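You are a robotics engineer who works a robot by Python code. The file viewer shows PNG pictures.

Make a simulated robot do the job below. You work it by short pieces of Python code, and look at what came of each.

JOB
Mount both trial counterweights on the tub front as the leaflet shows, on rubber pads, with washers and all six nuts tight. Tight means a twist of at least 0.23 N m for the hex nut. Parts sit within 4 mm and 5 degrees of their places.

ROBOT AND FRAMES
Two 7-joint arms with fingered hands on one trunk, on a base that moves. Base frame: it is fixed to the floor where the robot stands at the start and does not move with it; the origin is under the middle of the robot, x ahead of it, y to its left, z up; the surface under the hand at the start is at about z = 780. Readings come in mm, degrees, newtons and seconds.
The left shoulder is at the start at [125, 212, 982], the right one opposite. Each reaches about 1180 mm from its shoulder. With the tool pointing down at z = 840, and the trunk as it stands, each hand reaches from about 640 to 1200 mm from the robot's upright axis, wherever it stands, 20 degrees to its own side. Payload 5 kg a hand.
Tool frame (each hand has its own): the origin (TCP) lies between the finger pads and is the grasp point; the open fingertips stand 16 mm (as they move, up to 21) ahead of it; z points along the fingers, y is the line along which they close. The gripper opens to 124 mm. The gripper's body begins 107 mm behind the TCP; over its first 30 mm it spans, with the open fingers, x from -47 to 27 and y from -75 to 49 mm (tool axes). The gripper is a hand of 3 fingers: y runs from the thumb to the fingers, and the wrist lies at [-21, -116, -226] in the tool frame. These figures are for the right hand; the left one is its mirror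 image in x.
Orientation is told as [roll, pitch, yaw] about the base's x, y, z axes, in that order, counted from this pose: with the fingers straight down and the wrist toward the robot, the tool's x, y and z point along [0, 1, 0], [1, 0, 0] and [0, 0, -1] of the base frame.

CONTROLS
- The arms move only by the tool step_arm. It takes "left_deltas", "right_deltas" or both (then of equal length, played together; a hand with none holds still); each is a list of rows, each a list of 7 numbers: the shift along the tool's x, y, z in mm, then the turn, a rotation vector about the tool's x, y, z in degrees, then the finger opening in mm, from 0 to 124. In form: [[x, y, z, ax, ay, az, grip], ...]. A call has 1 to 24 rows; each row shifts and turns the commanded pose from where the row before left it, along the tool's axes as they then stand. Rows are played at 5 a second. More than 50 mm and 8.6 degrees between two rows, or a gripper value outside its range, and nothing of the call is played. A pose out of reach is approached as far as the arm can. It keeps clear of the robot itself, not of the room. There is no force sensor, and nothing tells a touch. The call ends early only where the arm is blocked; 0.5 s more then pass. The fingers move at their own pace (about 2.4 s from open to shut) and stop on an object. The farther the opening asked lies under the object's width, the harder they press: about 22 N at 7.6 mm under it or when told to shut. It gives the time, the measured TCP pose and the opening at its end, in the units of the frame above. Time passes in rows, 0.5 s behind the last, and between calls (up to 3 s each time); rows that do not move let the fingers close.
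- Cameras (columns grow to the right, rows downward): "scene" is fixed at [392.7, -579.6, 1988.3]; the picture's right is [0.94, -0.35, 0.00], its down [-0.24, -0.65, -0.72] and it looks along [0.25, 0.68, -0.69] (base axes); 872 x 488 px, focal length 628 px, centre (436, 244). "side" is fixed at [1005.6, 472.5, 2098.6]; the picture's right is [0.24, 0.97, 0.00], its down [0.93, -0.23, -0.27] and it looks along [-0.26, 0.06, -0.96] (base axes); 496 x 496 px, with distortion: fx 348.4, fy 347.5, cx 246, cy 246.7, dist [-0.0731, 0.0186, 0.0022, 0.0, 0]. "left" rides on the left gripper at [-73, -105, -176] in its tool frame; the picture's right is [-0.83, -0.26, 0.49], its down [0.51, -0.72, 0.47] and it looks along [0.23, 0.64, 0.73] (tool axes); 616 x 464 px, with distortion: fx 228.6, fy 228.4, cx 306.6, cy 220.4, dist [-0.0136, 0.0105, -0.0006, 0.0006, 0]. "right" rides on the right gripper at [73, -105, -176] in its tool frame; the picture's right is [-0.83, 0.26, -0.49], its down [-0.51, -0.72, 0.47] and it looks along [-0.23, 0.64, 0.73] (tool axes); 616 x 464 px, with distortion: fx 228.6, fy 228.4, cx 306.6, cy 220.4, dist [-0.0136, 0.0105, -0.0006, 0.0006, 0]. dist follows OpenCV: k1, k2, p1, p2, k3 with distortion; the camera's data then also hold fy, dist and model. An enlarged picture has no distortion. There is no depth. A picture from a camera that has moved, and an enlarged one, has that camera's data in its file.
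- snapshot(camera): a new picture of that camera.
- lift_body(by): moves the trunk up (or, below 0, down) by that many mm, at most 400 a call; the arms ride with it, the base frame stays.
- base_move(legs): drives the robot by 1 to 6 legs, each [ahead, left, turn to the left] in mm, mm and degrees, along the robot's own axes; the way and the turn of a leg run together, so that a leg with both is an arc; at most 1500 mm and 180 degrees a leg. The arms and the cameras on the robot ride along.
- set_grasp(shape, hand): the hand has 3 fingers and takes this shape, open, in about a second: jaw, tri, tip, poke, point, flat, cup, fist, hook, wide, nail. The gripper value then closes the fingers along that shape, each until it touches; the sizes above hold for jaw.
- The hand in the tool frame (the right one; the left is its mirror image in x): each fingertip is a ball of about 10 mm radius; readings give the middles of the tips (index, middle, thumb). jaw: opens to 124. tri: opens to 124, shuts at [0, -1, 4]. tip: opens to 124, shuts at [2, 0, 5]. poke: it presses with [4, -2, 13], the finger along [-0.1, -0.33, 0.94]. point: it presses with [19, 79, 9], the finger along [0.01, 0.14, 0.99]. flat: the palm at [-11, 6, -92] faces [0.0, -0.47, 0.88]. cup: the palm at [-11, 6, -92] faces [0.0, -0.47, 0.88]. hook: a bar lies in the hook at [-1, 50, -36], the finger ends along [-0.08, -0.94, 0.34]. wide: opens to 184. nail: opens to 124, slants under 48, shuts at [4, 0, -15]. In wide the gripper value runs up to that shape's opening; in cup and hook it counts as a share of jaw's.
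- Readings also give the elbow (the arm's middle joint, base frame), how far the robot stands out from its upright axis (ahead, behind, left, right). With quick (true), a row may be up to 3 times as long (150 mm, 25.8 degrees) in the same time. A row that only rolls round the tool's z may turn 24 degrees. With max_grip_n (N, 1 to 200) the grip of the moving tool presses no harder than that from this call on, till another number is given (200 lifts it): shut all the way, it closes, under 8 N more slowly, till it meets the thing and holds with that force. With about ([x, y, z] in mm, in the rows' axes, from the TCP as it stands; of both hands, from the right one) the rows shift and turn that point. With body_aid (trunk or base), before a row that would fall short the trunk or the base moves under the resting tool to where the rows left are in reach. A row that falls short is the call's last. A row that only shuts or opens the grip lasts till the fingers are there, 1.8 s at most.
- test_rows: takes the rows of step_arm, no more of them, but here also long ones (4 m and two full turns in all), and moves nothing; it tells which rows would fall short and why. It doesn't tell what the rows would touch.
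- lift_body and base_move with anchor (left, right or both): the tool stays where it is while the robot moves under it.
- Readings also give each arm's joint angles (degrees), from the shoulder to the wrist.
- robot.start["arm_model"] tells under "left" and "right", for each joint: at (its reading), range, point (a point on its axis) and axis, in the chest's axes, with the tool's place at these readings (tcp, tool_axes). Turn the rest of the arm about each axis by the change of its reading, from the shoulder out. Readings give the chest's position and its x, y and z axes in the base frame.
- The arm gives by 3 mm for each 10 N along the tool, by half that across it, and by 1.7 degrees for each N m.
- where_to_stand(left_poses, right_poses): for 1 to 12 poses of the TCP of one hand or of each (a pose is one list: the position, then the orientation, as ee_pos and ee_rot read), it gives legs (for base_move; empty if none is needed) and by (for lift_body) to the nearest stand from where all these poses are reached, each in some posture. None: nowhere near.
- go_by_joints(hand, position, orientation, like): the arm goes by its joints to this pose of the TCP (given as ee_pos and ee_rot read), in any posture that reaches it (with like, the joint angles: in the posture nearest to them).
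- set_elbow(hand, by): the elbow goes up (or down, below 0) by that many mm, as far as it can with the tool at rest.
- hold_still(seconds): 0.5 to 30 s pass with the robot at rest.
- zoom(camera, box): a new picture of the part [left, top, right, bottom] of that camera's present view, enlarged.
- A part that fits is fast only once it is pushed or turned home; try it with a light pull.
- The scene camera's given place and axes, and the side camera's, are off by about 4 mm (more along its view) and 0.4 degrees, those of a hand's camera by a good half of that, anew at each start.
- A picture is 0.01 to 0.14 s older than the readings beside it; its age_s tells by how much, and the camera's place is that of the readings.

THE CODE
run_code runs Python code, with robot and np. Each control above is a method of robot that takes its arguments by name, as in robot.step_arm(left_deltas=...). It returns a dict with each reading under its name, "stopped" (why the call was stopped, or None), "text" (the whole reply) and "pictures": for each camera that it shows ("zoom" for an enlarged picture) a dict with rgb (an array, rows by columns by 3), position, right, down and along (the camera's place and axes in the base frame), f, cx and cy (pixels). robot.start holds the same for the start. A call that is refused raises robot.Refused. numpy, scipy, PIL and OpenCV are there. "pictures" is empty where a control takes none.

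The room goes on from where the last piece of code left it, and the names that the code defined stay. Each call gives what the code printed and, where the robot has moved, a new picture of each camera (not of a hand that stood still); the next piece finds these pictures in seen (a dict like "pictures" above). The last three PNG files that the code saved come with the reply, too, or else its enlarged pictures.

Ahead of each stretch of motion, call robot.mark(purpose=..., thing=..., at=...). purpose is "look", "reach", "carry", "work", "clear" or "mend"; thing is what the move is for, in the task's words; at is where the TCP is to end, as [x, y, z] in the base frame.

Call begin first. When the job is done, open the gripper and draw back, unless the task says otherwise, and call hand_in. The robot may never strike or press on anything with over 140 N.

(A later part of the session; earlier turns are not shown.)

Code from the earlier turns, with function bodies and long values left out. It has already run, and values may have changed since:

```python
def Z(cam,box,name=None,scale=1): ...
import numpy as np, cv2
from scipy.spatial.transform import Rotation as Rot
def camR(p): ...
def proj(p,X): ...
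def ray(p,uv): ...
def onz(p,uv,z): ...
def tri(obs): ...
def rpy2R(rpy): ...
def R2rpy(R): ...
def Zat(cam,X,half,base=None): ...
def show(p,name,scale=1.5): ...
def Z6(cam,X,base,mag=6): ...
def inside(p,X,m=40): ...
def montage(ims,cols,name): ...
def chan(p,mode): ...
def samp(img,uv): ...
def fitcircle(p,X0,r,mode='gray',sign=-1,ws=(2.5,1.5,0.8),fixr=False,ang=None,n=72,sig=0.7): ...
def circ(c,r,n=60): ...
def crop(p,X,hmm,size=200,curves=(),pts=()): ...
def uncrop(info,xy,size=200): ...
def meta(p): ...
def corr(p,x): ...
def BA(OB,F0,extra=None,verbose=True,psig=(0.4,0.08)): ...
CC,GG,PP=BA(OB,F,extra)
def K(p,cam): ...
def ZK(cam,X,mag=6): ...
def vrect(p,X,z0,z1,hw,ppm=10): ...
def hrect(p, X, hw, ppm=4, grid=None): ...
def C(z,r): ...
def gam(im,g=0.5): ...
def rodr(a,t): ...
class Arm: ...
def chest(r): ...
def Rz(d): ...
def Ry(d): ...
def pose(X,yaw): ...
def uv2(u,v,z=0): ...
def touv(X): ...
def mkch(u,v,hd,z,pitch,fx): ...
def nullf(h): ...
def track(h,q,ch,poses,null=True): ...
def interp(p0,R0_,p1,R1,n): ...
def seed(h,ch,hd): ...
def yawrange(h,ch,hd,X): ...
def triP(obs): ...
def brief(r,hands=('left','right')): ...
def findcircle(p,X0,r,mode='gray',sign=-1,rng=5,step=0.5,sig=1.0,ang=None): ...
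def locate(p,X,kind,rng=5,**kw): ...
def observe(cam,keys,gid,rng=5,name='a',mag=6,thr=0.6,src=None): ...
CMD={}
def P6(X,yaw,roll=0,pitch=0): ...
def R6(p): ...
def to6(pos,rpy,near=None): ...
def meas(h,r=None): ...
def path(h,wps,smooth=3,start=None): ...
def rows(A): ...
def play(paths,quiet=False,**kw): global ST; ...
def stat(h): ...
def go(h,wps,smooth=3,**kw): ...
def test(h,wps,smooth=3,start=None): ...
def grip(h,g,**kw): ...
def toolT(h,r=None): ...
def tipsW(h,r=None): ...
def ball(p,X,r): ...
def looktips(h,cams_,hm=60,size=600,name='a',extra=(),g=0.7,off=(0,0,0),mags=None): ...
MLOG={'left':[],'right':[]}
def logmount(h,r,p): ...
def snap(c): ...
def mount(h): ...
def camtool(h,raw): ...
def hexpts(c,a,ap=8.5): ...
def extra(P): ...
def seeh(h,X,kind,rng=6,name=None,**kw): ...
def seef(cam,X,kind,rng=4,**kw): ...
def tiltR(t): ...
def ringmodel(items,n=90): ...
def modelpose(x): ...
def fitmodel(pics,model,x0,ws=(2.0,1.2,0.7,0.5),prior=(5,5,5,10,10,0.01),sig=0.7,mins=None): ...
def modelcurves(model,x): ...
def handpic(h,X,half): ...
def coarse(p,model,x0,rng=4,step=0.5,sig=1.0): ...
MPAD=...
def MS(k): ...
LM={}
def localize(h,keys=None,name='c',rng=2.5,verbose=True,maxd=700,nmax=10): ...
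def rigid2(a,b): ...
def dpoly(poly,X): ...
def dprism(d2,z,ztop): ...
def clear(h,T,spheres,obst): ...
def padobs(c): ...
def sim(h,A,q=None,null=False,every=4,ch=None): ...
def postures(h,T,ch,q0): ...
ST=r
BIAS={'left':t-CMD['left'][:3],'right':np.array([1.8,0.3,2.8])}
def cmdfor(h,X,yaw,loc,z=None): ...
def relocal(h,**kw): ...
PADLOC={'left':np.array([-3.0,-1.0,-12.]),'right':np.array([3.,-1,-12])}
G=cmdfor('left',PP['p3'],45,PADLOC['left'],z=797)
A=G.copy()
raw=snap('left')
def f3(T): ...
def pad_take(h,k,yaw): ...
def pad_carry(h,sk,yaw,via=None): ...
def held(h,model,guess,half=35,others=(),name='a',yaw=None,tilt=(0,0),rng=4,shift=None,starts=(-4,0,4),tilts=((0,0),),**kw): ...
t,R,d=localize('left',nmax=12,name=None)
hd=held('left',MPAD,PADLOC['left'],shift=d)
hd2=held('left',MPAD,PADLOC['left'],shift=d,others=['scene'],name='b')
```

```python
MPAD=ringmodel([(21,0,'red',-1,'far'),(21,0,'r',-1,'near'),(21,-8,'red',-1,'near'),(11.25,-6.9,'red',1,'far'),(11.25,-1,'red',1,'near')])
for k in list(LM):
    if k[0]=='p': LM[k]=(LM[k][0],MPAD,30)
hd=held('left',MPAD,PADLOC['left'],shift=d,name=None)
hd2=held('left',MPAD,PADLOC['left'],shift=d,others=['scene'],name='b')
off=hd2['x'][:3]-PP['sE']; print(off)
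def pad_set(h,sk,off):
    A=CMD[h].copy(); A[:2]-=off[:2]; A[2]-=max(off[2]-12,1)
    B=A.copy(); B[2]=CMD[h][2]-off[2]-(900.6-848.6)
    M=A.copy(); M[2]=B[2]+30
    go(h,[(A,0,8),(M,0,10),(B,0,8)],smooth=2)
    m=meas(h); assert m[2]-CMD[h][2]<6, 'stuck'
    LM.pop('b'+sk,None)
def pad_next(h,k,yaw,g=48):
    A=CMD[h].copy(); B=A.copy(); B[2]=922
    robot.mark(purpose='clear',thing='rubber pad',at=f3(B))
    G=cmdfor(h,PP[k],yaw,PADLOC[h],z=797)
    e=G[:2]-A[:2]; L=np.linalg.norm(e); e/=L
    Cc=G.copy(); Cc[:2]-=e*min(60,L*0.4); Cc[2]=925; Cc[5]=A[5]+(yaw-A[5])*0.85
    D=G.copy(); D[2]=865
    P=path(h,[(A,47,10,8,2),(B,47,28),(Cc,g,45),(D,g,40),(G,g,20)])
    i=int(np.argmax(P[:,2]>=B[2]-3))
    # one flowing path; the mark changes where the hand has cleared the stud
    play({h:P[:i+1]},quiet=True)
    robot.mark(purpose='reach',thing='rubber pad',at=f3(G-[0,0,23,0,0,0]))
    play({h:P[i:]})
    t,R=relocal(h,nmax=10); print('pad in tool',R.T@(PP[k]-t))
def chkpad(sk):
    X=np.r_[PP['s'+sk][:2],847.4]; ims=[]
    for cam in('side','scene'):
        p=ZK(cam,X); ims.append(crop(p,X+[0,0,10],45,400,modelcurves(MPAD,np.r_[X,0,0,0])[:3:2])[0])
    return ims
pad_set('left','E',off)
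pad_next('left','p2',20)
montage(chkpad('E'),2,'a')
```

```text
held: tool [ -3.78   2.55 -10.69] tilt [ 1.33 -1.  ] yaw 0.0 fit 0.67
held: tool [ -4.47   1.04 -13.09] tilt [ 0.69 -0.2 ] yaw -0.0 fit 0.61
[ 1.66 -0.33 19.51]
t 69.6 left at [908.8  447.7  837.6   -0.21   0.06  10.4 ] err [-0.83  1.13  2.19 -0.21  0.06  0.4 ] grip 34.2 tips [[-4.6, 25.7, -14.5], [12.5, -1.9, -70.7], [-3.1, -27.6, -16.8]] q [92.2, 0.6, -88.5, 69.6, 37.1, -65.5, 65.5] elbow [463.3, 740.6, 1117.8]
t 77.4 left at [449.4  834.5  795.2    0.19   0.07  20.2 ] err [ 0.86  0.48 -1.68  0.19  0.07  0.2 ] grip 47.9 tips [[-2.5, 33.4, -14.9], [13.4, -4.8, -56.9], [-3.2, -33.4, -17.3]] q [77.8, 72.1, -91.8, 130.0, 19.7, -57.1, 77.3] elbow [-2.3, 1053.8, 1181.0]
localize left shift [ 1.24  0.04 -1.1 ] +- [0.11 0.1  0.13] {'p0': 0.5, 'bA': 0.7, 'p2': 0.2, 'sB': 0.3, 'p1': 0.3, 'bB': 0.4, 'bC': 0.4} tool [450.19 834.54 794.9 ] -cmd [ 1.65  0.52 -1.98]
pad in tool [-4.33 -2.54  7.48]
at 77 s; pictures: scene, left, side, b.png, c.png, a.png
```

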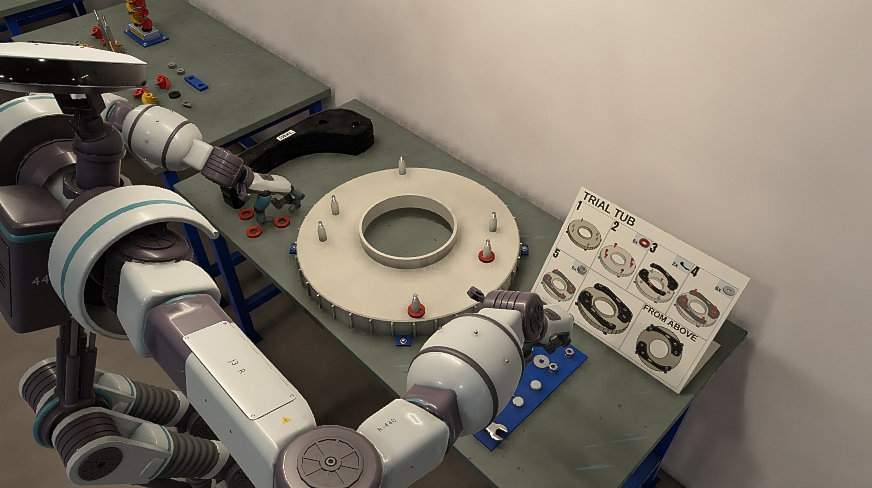

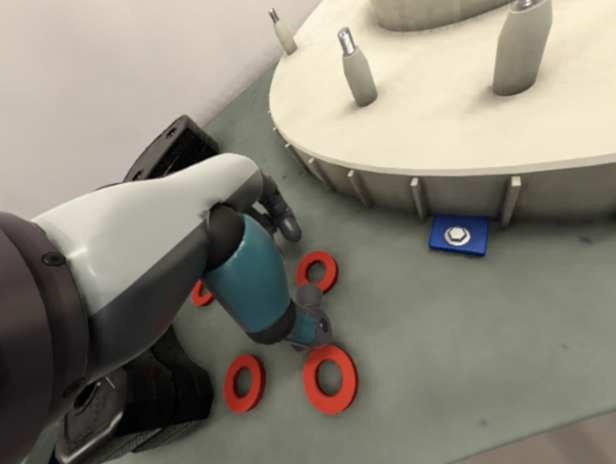

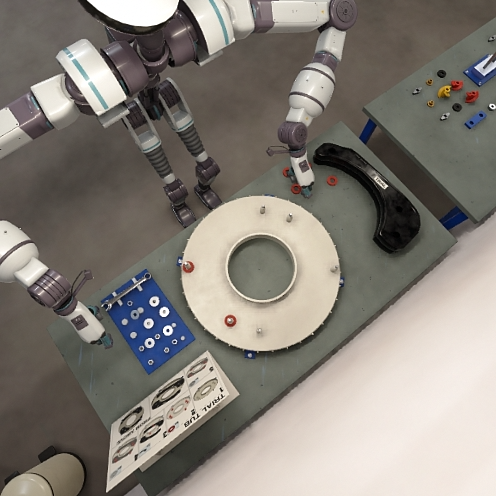

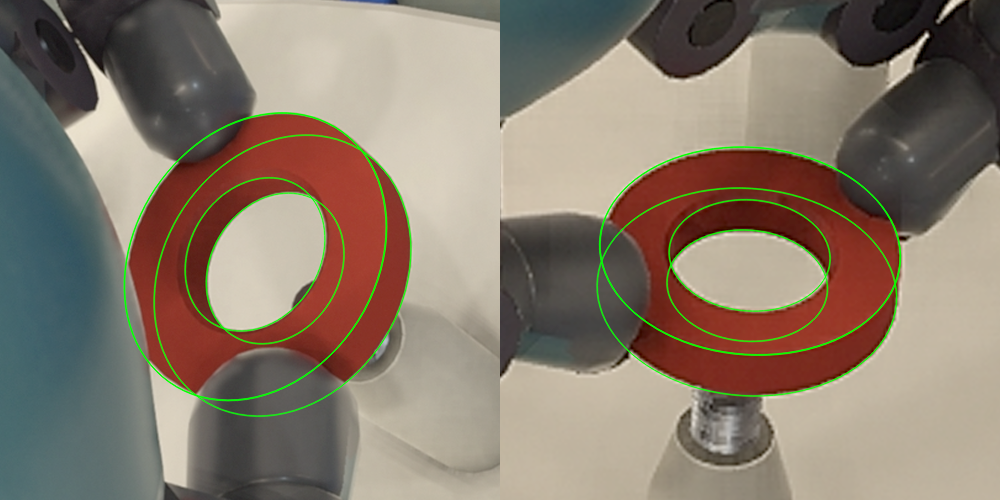

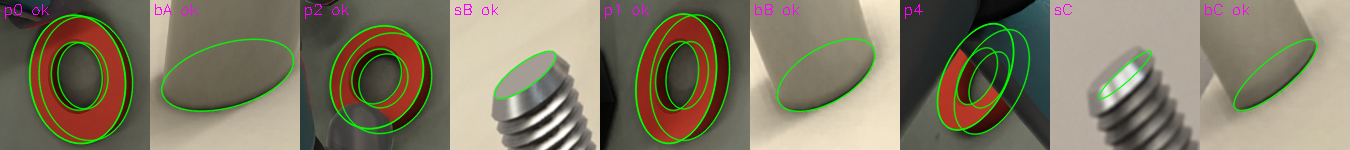

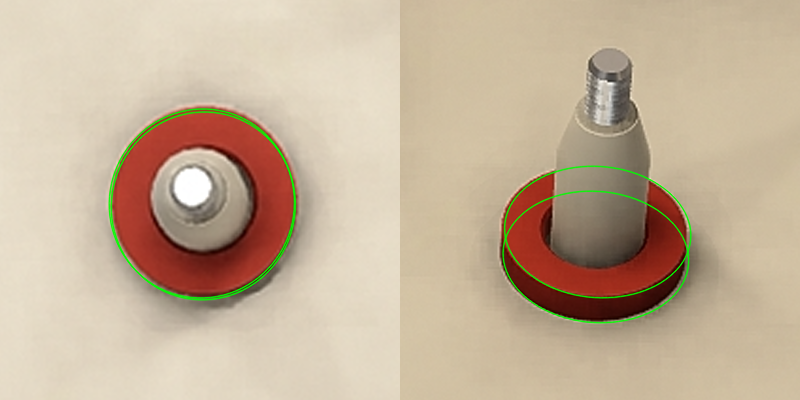

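```python
PADLOC['left']=np.array([-4.2,0.5,-13.])
def pad_carry(h,sk,yaw,via=None,others=('scene',)):
    X=PP['s'+sk]; T=cmdfor(h,X+[0,0,20],yaw,PADLOC[h])
    robot.mark(purpose='carry',thing='rubber pad',at=f3(T-[0,0,70,0,0,0]))
    A=CMD[h].copy(); A[2]+=24
    dxy=T[:2]-A[:2]; L=np.linalg.norm(dxy); e=dxy/L
    B=A.copy(); B[2]=870; B[:2]+=e*5
    Cc=T.copy(); Cc[:2]=A[:2]+e*min(70,L*0.4); Cc[2]=925; Cc[5]=A[5]+(yaw-A[5])*0.3
    D=T.copy(); D[:2]-=e*25; D[2]=922
    go(h,[(A,0,8),(B,0,30),(Cc,0,40),(D,0,45),(T,0,20)] if via is None else [(A,0,8)]+[(v,0,35) for v in via]+[(D,0,45),(T,0,20)])
    t,R,d=localize(h,nmax=12); BIAS[h]=t-CMD[h][:3]
    hd=held(h,MPAD,PADLOC[h],shift=d,others=others)
    off=hd['x'][:3]-X; print('pad - stud top',off)
    return hd,off
pad_take('left','p2',20)
hd,off=pad_carry('left','D',15)
```

```text
t 78.7 left at [446.2  834.2  776.1    0.19   0.07  20.2 ] err [0.46 1.32 0.32 0.19 0.07 0.2 ] grip 47.9 tips [[-2.5, 33.4, -14.9], [13.4, -4.8, -56.9], [-3.2, -33.4, -17.3]] q [77.5, 71.4, -94.0, 128.6, 17.0, -55.9, 79.2] elbow [-0.1, 1053.2, 1178.5]
t 80.0 left at [446.   834.2  776.5    0.19   0.07  20.2 ] err [0.26 1.32 0.72 0.19 0.07 0.2 ] grip 35.6 tips [[-3.7, 26.8, -15.2], [13.0, -3.6, -61.9], [-2.8, -29.1, -16.4]] q [77.5, 71.5, -94.0, 128.7, 17.0, -55.9, 79.2] elbow [1.6, 1052.0, 1177.6]
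t 86.9 left at [964.7  536.5  910.4    0.17   0.15  14.9 ] err [-1.83  0.97  0.78  0.17  0.15 -0.1 ] grip 32.2 tips [[-3.9, 26.2, -13.6], [13.0, -3.5, -71.2], [-3.3, -28.4, -15.9]] q [98.3, 2.3, -85.2, 62.7, 43.9, -65.5, 59.0] elbow [473.6, 764.2, 1165.8]
localize left shift [-0.54 -1.88  0.35] +- [0.12 0.14 0.23] {'sE': 0.4, 'sD': 0.8, 'bD': 0.5, 'sC': 0.6, 'bC': 0.4} tool [964.52 534.66 909.18] -cmd [-2.01 -0.87 -0.44]
held: tool [-6.08  0.31 -9.87] tilt [ 1.96 -2.4 ] yaw -0.0 fit 0.65
pad - stud top [-3.38 -3.28 18.4 ]
at 87 s; pictures: scene, left, side, c.png, a.png
```

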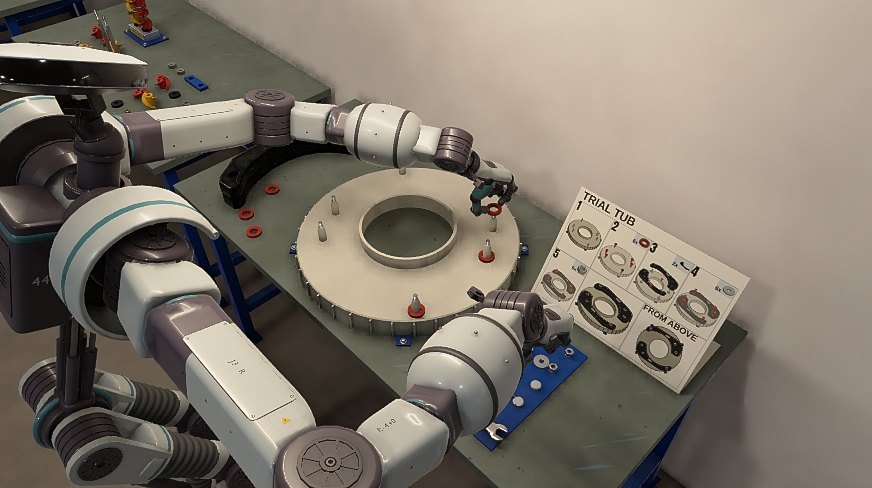

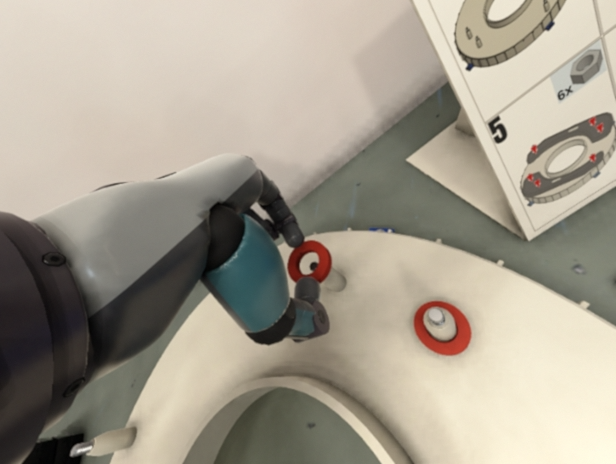

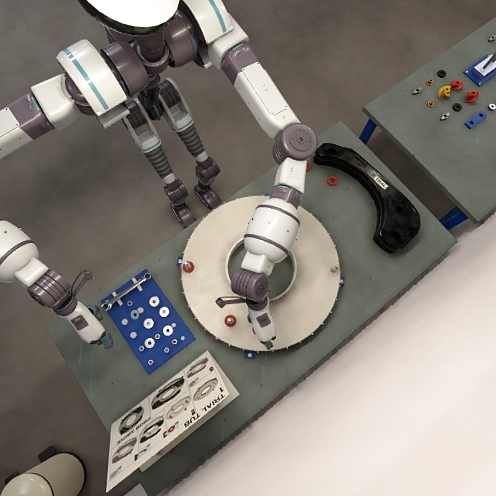

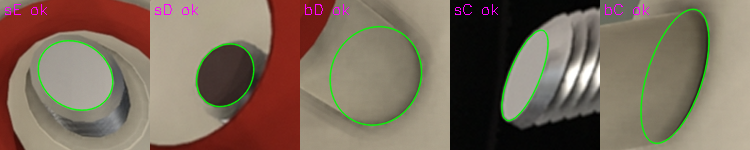

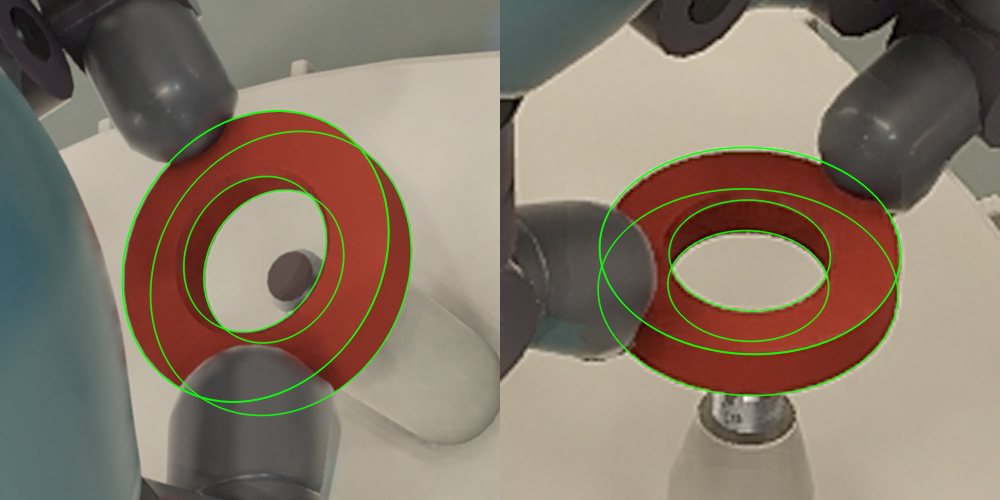

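```python
pad_set('left','D',off)
pad_next('left','p0',-15)
montage(chkpad('D'),2,'a')
G=cmdfor('left',PP['p0'],-15,PADLOC['left'],z=774); T=cmdfor('left',PP['sA']+[0,0,20],5,PADLOC['left'])
B=G.copy(); B[2]=850; B[:2]+=[12,-10]; Cc=G.copy(); Cc[:2]+=[75,-65]; Cc[2]=915; Cc[5]=-5
A=path('left',[(G,0,20),(B,0,30),(Cc,0,30),(T,0,30)]); sim('left',A,every=2)
test('left',[(G,0,20),(B,0,30),(Cc,0,30),(T,0,30)])
```

```text
t 89.3 left at [969.8  538.3  839.9    0.17   0.15  14.8 ] err [-0.1  -0.51  0.68  0.17  0.15 -0.2 ] grip 31.6 tips [[-3.9, 26.2, -13.6], [12.3, -3.6, -65.2], [-1.5, -28.0, -15.8]] q [94.2, 0.4, -86.7, 57.0, 41.2, -60.1, 58.8] elbow [470.6, 742.1, 1132.4]
t 97.2 left at [370.4  821.7  798.4    0.02  -0.32 -14.8 ] err [ 0.96 -0.49  0.96  0.02 -0.32  0.2 ] grip 47.8 tips [[-2.8, 34.3, -15.1], [12.6, -3.9, -56.6], [-2.7, -35.1, -15.9]] q [77.5, 83.7, -95.0, 131.2, 37.5, -29.5, 31.8] elbow [-84.5, 1047.3, 1233.1]
localize left shift [-0.31  0.92 -1.3 ] +- [0.22 0.14 0.21] {'p0': 0.3, 'bA': 0.4, 'p4': 0.3, 'bB': 0.2, 'bC': 0.5} tool [369.04 822.35 796.72] -cmd [-0.4   0.16 -0.72]
pad in tool [-5.64 -0.84  9.29]
0 [369. 822. 797. -15.] q [ 78.  83. -95. 131.  38. -30.  31.] elbow uvz [349. 994.] 1234 
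2 [369. 822. 786. -15.] q [ 77.  83. -95. 130.  36. -29.  33.] elbow uvz [353. 993.] 1229 
4 [372. 818. 800. -15.] q [ 78.  83. -95. 132.  38. -30.  32.] elbow uvz [352. 994.] 1232 
6 [384. 808. 847. -14.] q [ 81.  84. -93. 135.  43. -36.  31.] elbow uvz [350. 995.] 1242 
8 [411. 784. 882. -10.] q [ 84.  80. -90. 139.  42. -44.  40.] elbow uvz [378. 989.] 1233 
10 [444. 755. 909.  -5.] q [ 86.  74. -87. 140.  40. -54.  50.] elbow uvz [424. 974.] 1216 
12 [479. 719. 912.  -1.] q [ 86.  66. -86. 139.  37. -63.  58.] elbow uvz [483. 945.] 1189 
14 [516. 681. 910.   3.] q [ 86.  57. -85. 137.  34. -71.  65.] elbow uvz [539. 904.] 1161 
16 [534. 663. 908.   5.] q [ 86.  53. -85. 136.  33. -74.  68.] elbow uvz [564. 881.] 1148 
16 rows: every row is in reach
left fingertips at the last pose, as now bent (base frame): [[568.0, 663.0, 923.0], [529.0, 675.0, 965.0], [500.0, 657.0, 924.0]]
at 97 s; pictures: scene, left, side, c.png, a.png
```

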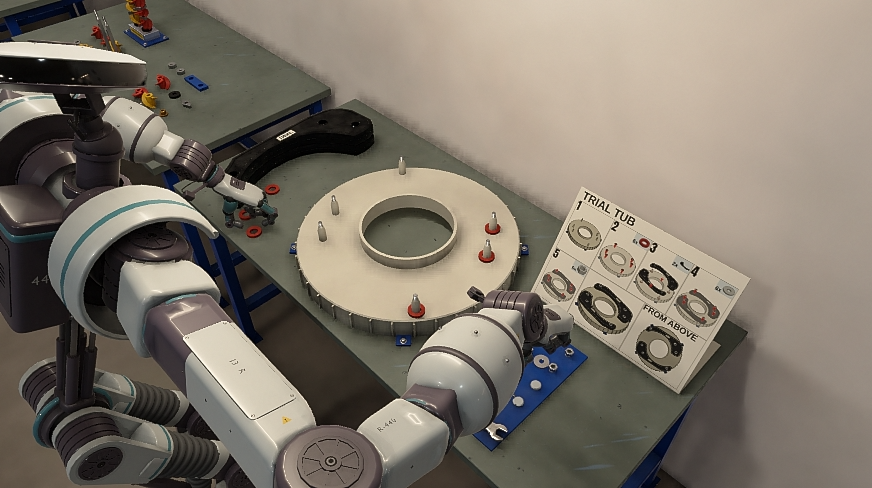

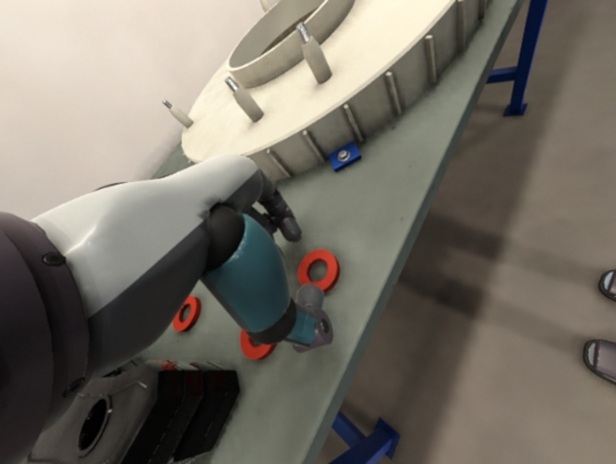

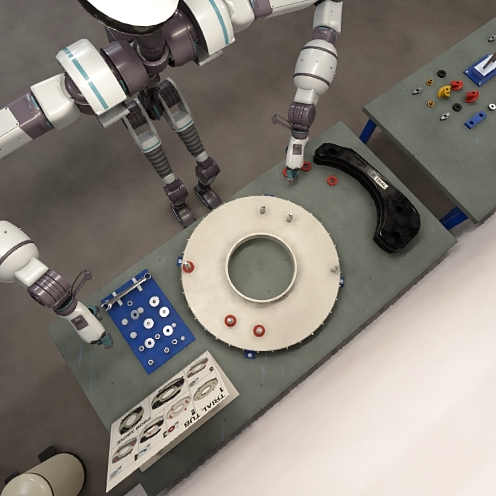

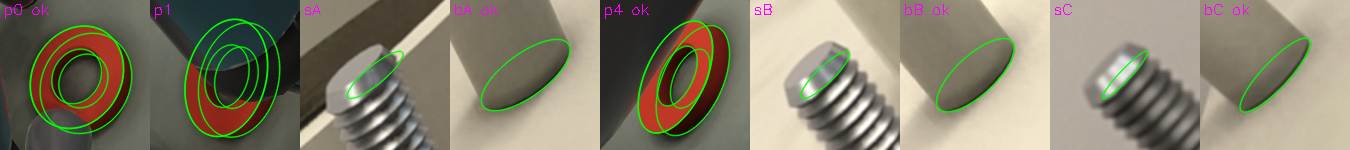

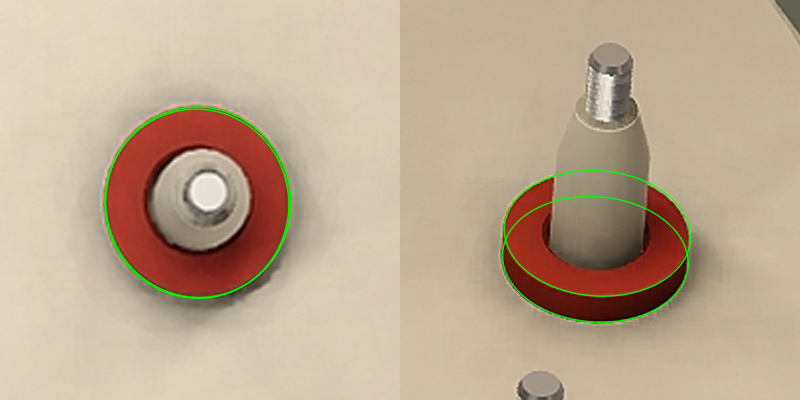

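```python
pad_take('left','p0',-15)
G=CMD['left'][:6].copy()
B=G.copy(); B[2]=850; B[:2]+=[12,-10]; Cc=G.copy(); Cc[:2]+=[75,-65]; Cc[2]=918; Cc[5]=-5
hd,off=pad_carry('left','A',5,via=[B,Cc])
```

```text
t 98.7 left at [368.6  821.9  774.8   -0.03  -0.51 -14.8 ] err [ 0.77  0.75  0.28 -0.03 -0.51  0.2 ] grip 47.9 tips [[-3.1, 32.3, -14.9], [12.6, -3.9, -56.6], [-2.7, -35.1, -15.9]] q [81.3, 82.5, -101.2, 129.8, 32.5, -27.6, 35.8] elbow [-73.9, 1050.6, 1227.9]
t 99.4 left at [369.9  820.5  775.2   -0.03  -0.51 -14.8 ] err [ 2.07 -0.65  0.68 -0.03 -0.51  0.2 ] grip 37.9 tips [[-3.9, 27.3, -13.9], [12.6, -3.9, -56.6], [-3.2, -29.5, -16.2]] q [81.3, 82.5, -101.1, 129.8, 32.5, -27.6, 35.9] elbow [-73.9, 1050.6, 1227.9]
t 103.0 left at [536.   663.7  907.    -0.11   0.09   4.9 ] err [ 1.6   0.98 -1.35 -0.11  0.09 -0.1 ] grip 34.2 tips [[-4.6, 26.7, -14.0], [13.1, -3.6, -65.7], [-3.4, -29.3, -16.1]] q [89.9, 53.1, -88.7, 135.6, 33.6, -72.8, 70.0] elbow [160.9, 1038.8, 1162.2]
localize left shift [-1.97 -0.5  -0.56] +- [0.22 0.34 0.4 ] {'bA': 0.6, 'p4': 0.1} tool [534.53 662.52 906.1 ] -cmd [ 0.13 -0.2  -2.25]
held: tool [ -4.95   0.9  -11.83] tilt [-0.26 -0.32] yaw 0.0 fit 0.6
pad - stud top [ 0.96 -1.05 17.31]
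at 103 s; pictures: scene, left, side, c.png, a.png
```

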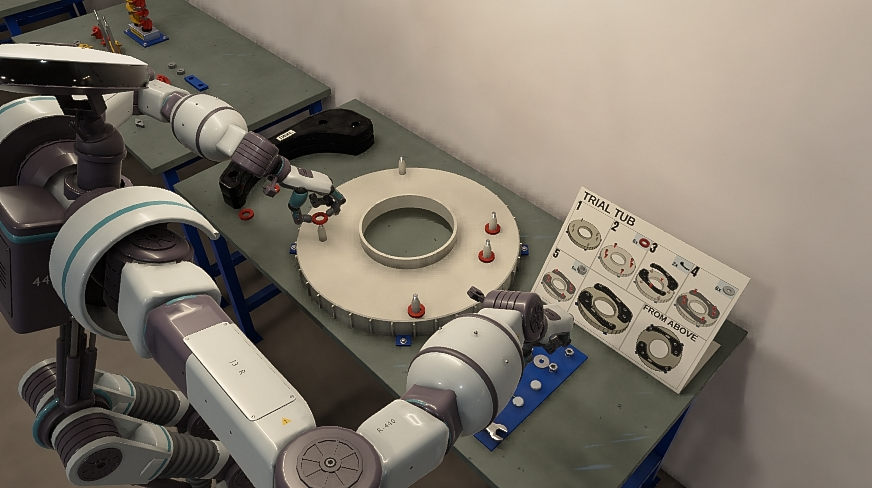

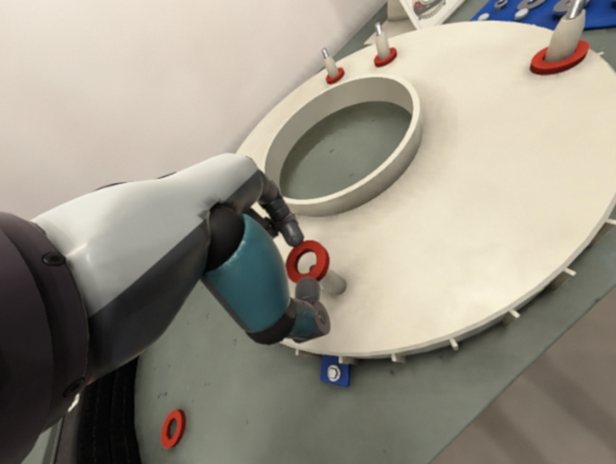

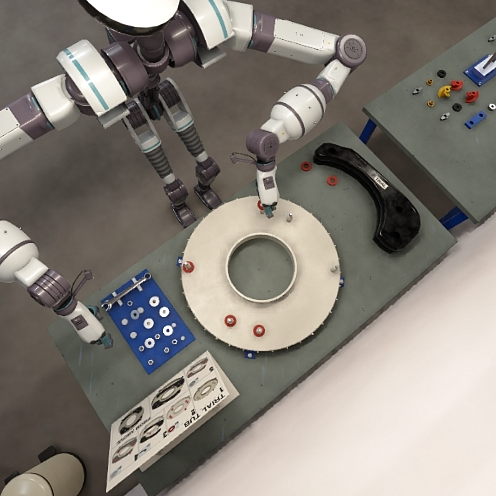

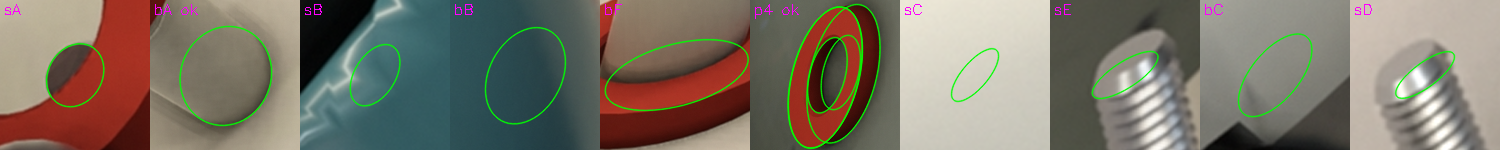

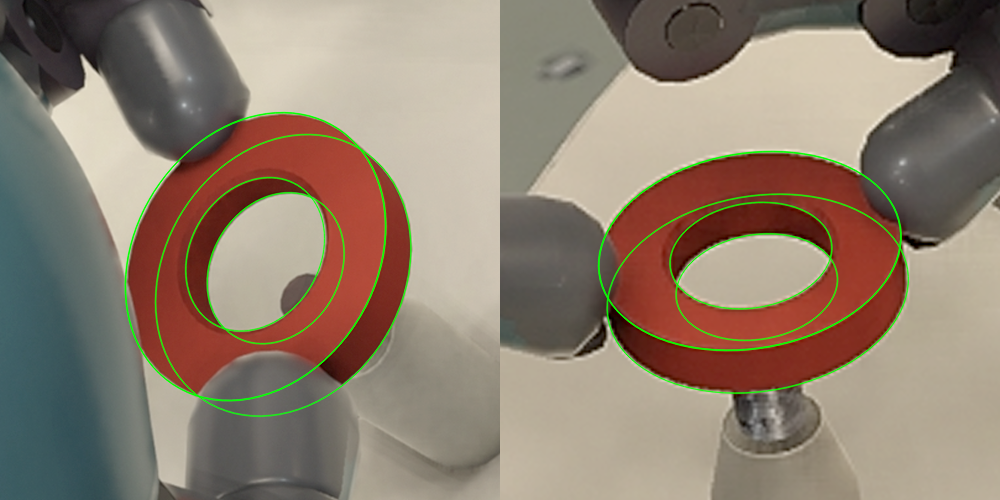

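```python
def reach_ok(h,P):
    RW=rows(P)
    if len(RW)>24: RW=rows(P[np.unique(np.linspace(0,len(P)-1,25).round().astype(int))])
    tx=robot.test_rows(**{h+'_deltas':RW})['text']
    if not tx.startswith('every row'): print(tx); raise RuntimeError('not in reach')
def pad_next(h,k,yaw,g=48):
    A=CMD[h].copy(); B=A.copy(); B[2]=922
    G=cmdfor(h,PP[k],yaw,PADLOC[h],z=797)
    e=G[:2]-A[:2]; L=np.linalg.norm(e); e/=L
    Cc=G.copy(); Cc[:2]-=e*min(90,L*0.4); Cc[2]=922; Cc[5]=A[5]+(yaw-A[5])*0.85
    D=G.copy(); D[2]=865
    P=path(h,[(A,47,10,8,2),(B,47,28),(Cc,g,45),(D,g,40),(G,g,20)])
    reach_ok(h,P)
    i=int(np.argmax(P[:,2]>=B[2]-3))
    robot.mark(purpose='clear',thing='rubber pad',at=f3(B))
    play({h:P[:i+1]},quiet=True)
    robot.mark(purpose='reach',thing='rubber pad',at=f3(G-[0,0,23,0,0,0]))
    play({h:P[i:]})
    t,R=relocal(h,nmax=10); print('pad in tool',R.T@(PP[k]-t))
def addpadLM(sk):
    X=np.r_[PP['s'+sk][:2],847.4]; p=ZK('side',X)
    x,fr=fitmodel([p],MPAD[:3],np.r_[X,0,0,0],prior=(5,5,0.001,0.001,0.001,0.001)); print('pad on',sk,x[:3]-X,round(fr,2))
    if fr>0.6: LM['q'+sk]=(x[:3],MPAD[:3],30)
LM.pop('bF',None)
for k in 'DEF': addpadLM(k)
pad_set('left','A',off)
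pad_next('left','p1',16)
montage(chkpad('A'),2,'a')
looktips('left',['left','scene','side'],90,600,g=0.5,name='b',off=(0,0,20))
```

```text
pad on D [0. 0. 0.] 0.0
pad on E [0. 0. 0.] 0.0
pad on F [ 0.78 -0.   -0.  ] 0.5
t 105.3 left at [532.7 663.3 838.6   0.    0.    4.9] err [-0.74 -0.47 -0.44  0.    0.   -0.1 ] grip 34.3 tips [[-4.3, 27.3, -15.2], [13.5, -4.0, -65.6], [-3.4, -29.3, -16.1]] q [83.9, 52.2, -91.6, 131.5, 25.3, -68.6, 71.2] elbow [156.1, 1031.3, 1128.6]
t 110.2 left at [356.4  905.9  800.9   -0.22   0.04  16.  ] err [ 0.12  1.28  1.65 -0.22  0.04  0.  ] grip 47.6 tips [[-3.5, 32.9, -14.4], [12.9, -5.8, -56.8], [-2.1, -35.0, -16.0]] q [73.1, 87.8, -91.1, 131.0, 19.7, -40.2, 69.7] elbow [-112.3, 1043.1, 1252.2]
localize left shift [ 1.07  0.42 -0.04] +- [0.24 0.18 0.28] {'p1': 0.7, 'bB': 1.3, 'bC': 0.1} tool [355.59 904.58 799.1 ] -cmd [-0.69 -0.04 -0.15]
pad in tool [-4.54  1.26 11.71]
at 110 s; pictures: scene, left, side, c.png, a.png, b.png
```

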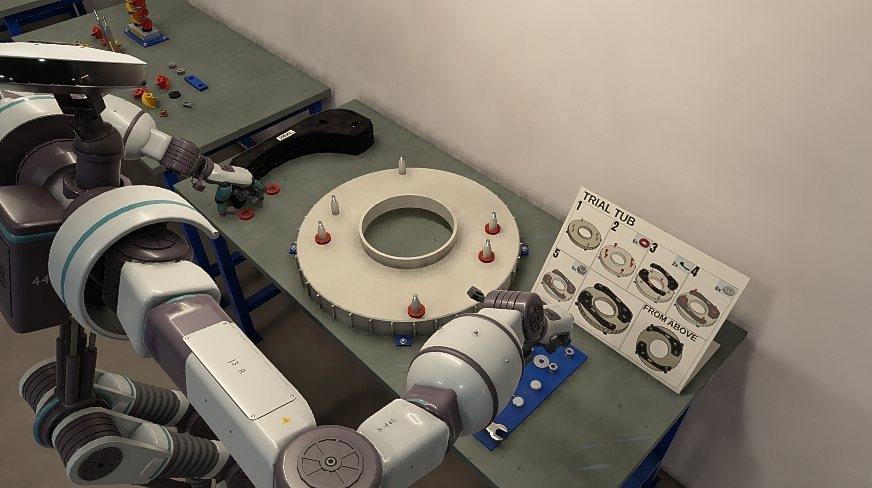

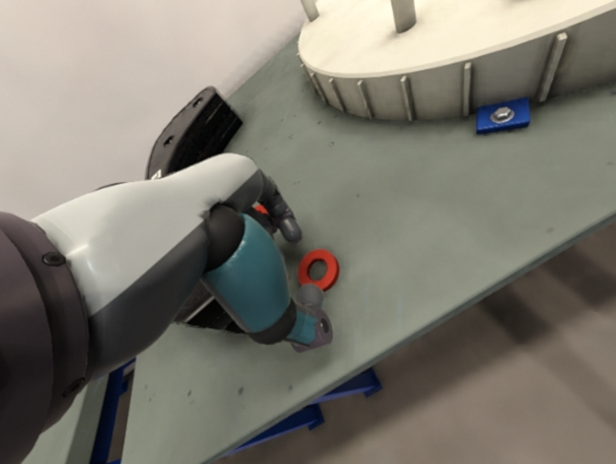

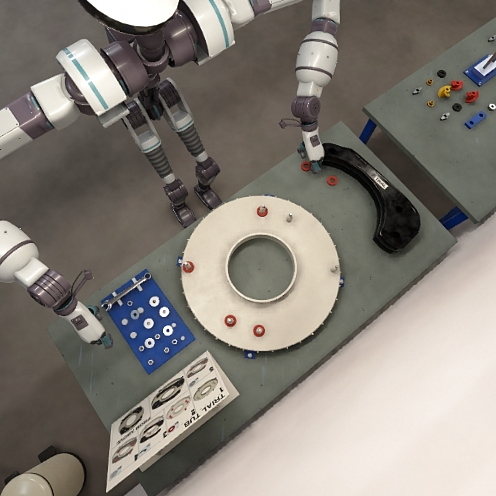

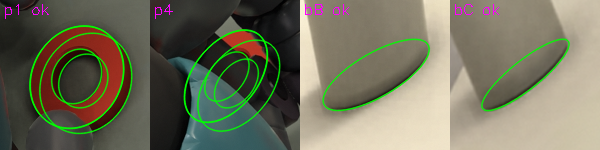

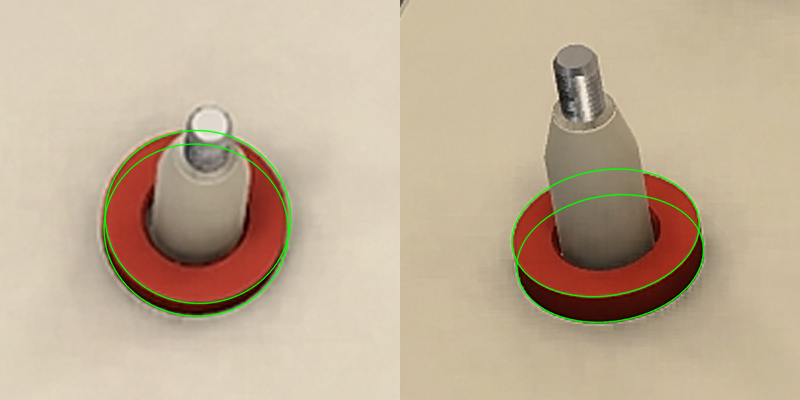

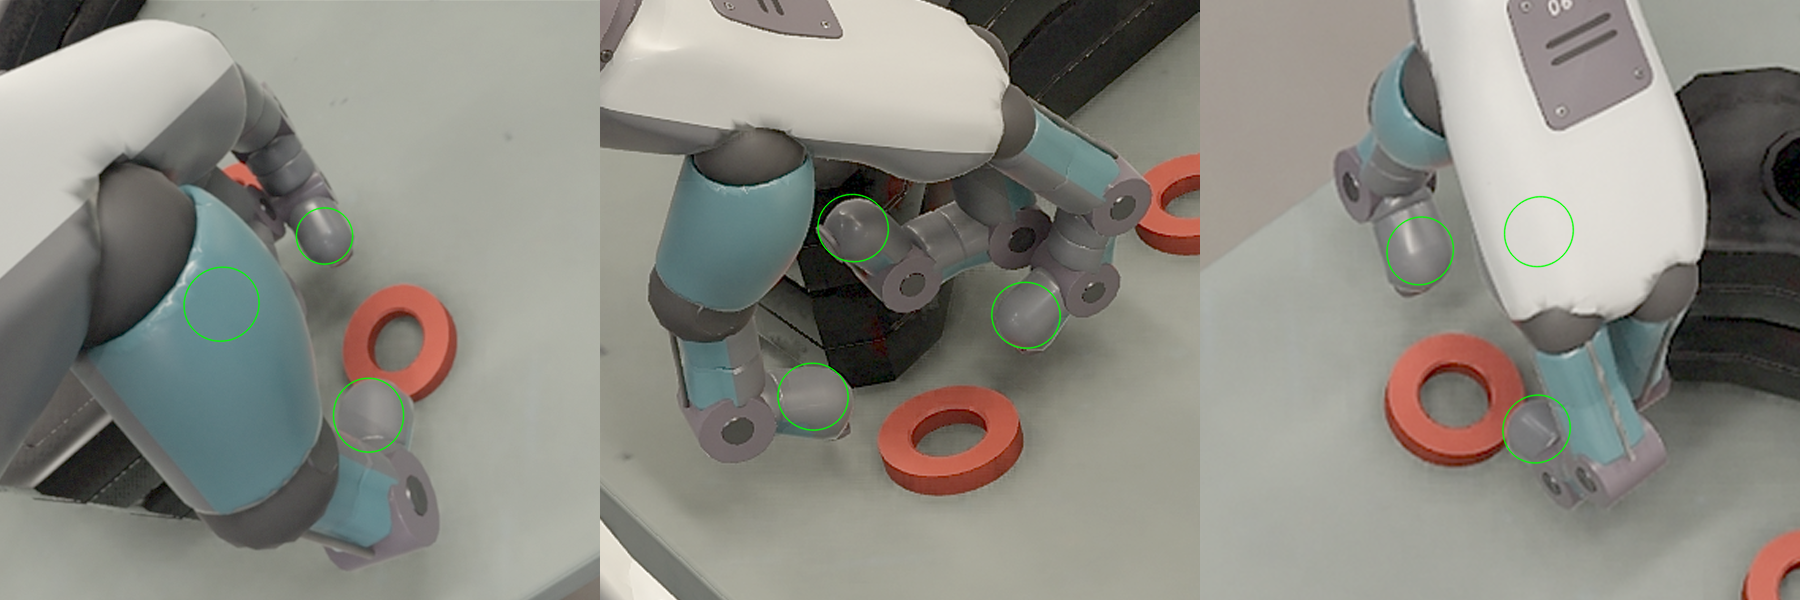

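```python
pad_take('left','p1',16)
G=CMD['left'][:6].copy()
B=G.copy(); B[2]=850; B[:2]+=[22,-16]; Cc=G.copy(); Cc[:2]+=[100,-65]; Cc[2]=918; Cc[5]=14
hd,off=pad_carry('left','B',12,via=[B,Cc])
```

```text
t 111.6 left at [356.9  904.7  775.1   -0.2   -0.37  16.2 ] err [-0.21  0.23  1.15 -0.2  -0.37  0.2 ] grip 48.3 tips [[-3.4, 32.6, -15.5], [12.9, -5.8, -56.8], [-2.1, -35.0, -16.0]] q [71.0, 85.7, -91.6, 128.8, 15.5, -39.3, 72.8] elbow [-103.8, 1043.4, 1239.4]
t 112.3 left at [357.   904.9  775.    -0.18  -0.47  16.2 ] err [-0.11  0.43  1.05 -0.18 -0.47  0.2 ] grip 39.5 tips [[-4.1, 28.8, -14.3], [12.9, -5.8, -56.8], [-2.7, -28.5, -15.1]] q [71.0, 85.7, -91.6, 128.8, 15.4, -39.2, 72.9] elbow [-103.8, 1043.4, 1239.4]
t 116.2 left at [591.   752.1  909.2   -0.02   0.1   11.9 ] err [-0.77 -1.43  1.42 -0.02  0.1  -0.1 ] grip 33.3 tips [[-4.0, 26.5, -14.8], [13.5, -3.4, -70.8], [-2.4, -28.1, -15.7]] q [92.1, 55.8, -86.9, 125.6, 38.7, -67.9, 66.7] elbow [147.4, 1045.7, 1181.3]
localize left shift [ 1.07 -1.67 -0.39] +- [0.14 0.16 0.32] {'sA': 2.8, 'bB': 1.0, 'p4': 5.1} tool [591.4  751.55 907.65] -cmd [-0.36 -1.98 -0.13]
held: tool [ -3.91   0.63 -13.5 ] tilt [0.72 1.12] yaw 0.0 fit 0.65
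pad - stud top [ 0.41 -1.62 20.52]
at 116 s; pictures: scene, left, side, c.png, a.png
```

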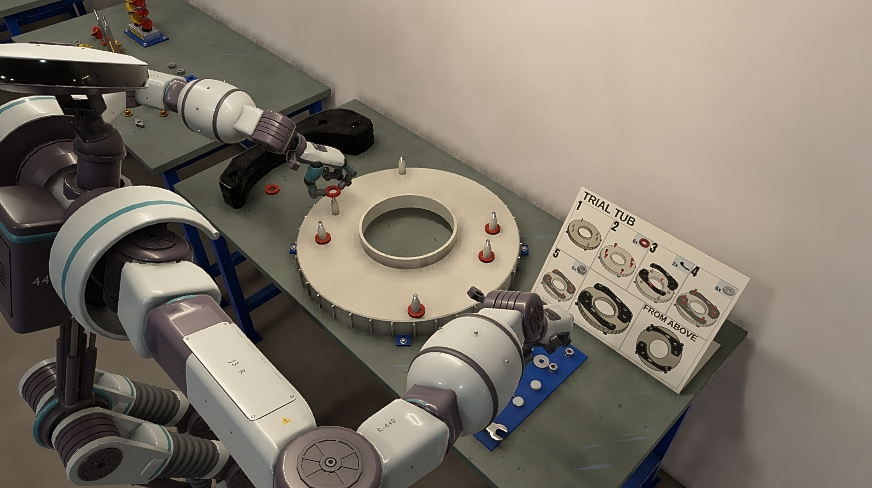

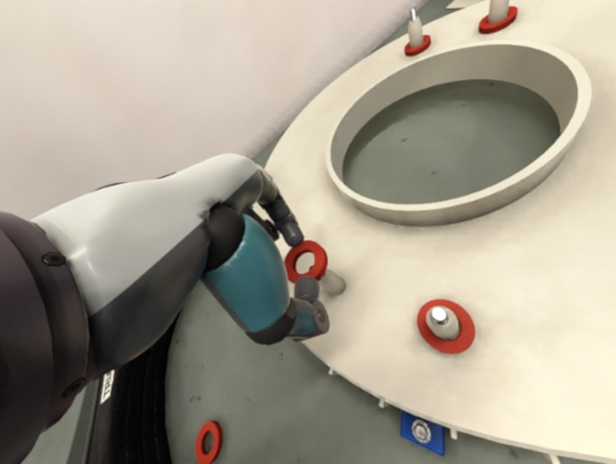

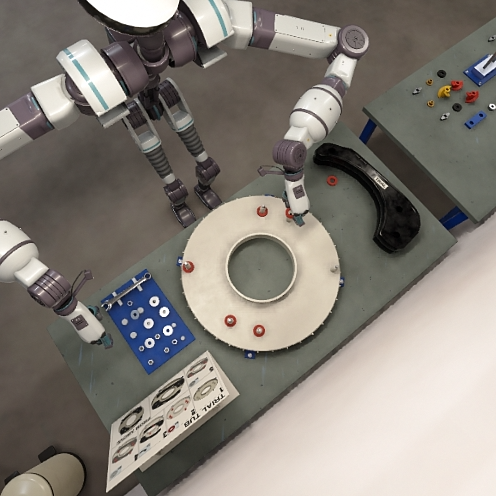

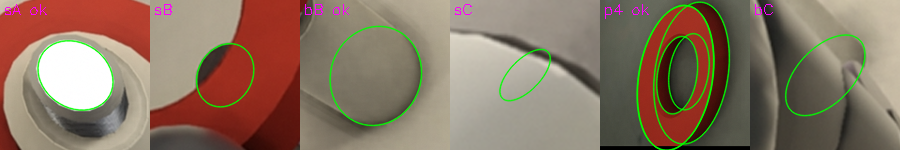

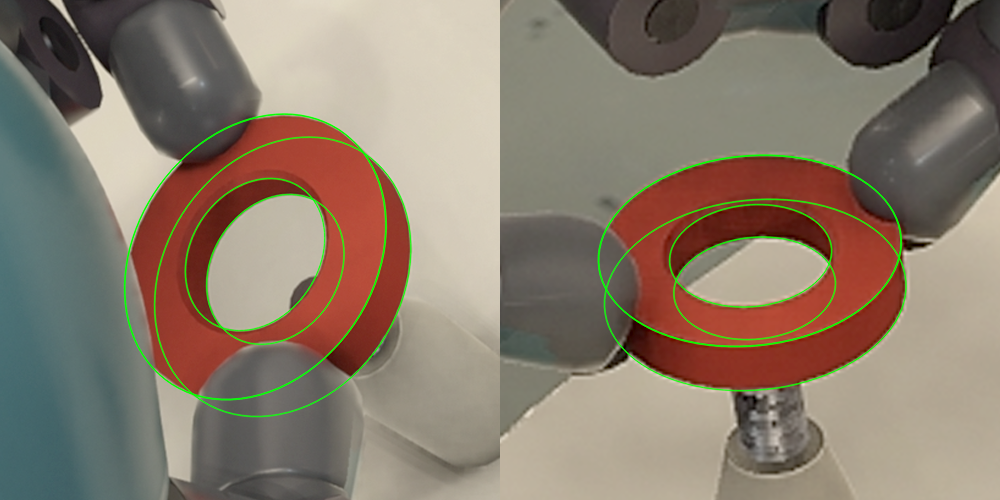

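```python
pad_set('left','B',off)
pad_next('left','p4',53)
montage(chkpad('B'),2,'a')
looktips('left',['left','scene','side'],90,600,g=0.5,name='b',off=(0,0,20))
```

```text
t 118.8 left at [592.3  755.7  835.9   -0.02   0.1   11.8 ] err [ 0.95  0.55  0.64 -0.02  0.1  -0.2 ] grip 33.7 tips [[-4.0, 26.5, -14.8], [13.5, -3.4, -70.8], [-2.4, -28.1, -15.7]] q [86.7, 54.4, -89.8, 121.2, 31.3, -62.7, 68.5] elbow [146.7, 1037.2, 1152.5]
t 123.6 left at [445.8 991.8 797.    0.    0.   52.8] err [ 0.07 -0.14 -0.13  0.    0.   -0.2 ] grip 47.0 tips [[-3.0, 34.0, -13.4], [12.8, -4.1, -56.9], [-2.7, -33.5, -15.5]] q [80.3, 75.2, -89.5, 119.9, 25.8, -65.8, 95.1] elbow [-20.6, 1056.7, 1202.8]
localize left shift [ 1.03 -0.81 -0.38] +- [0.18 0.47 0.67] {'p4': 0.3} tool [446.72 991.29 796.61] -cmd [ 0.99 -0.66 -0.51]
pad in tool [-3.91 -1.36  9.23]
at 124 s; pictures: scene, left, side, c.png, a.png, b.png
```

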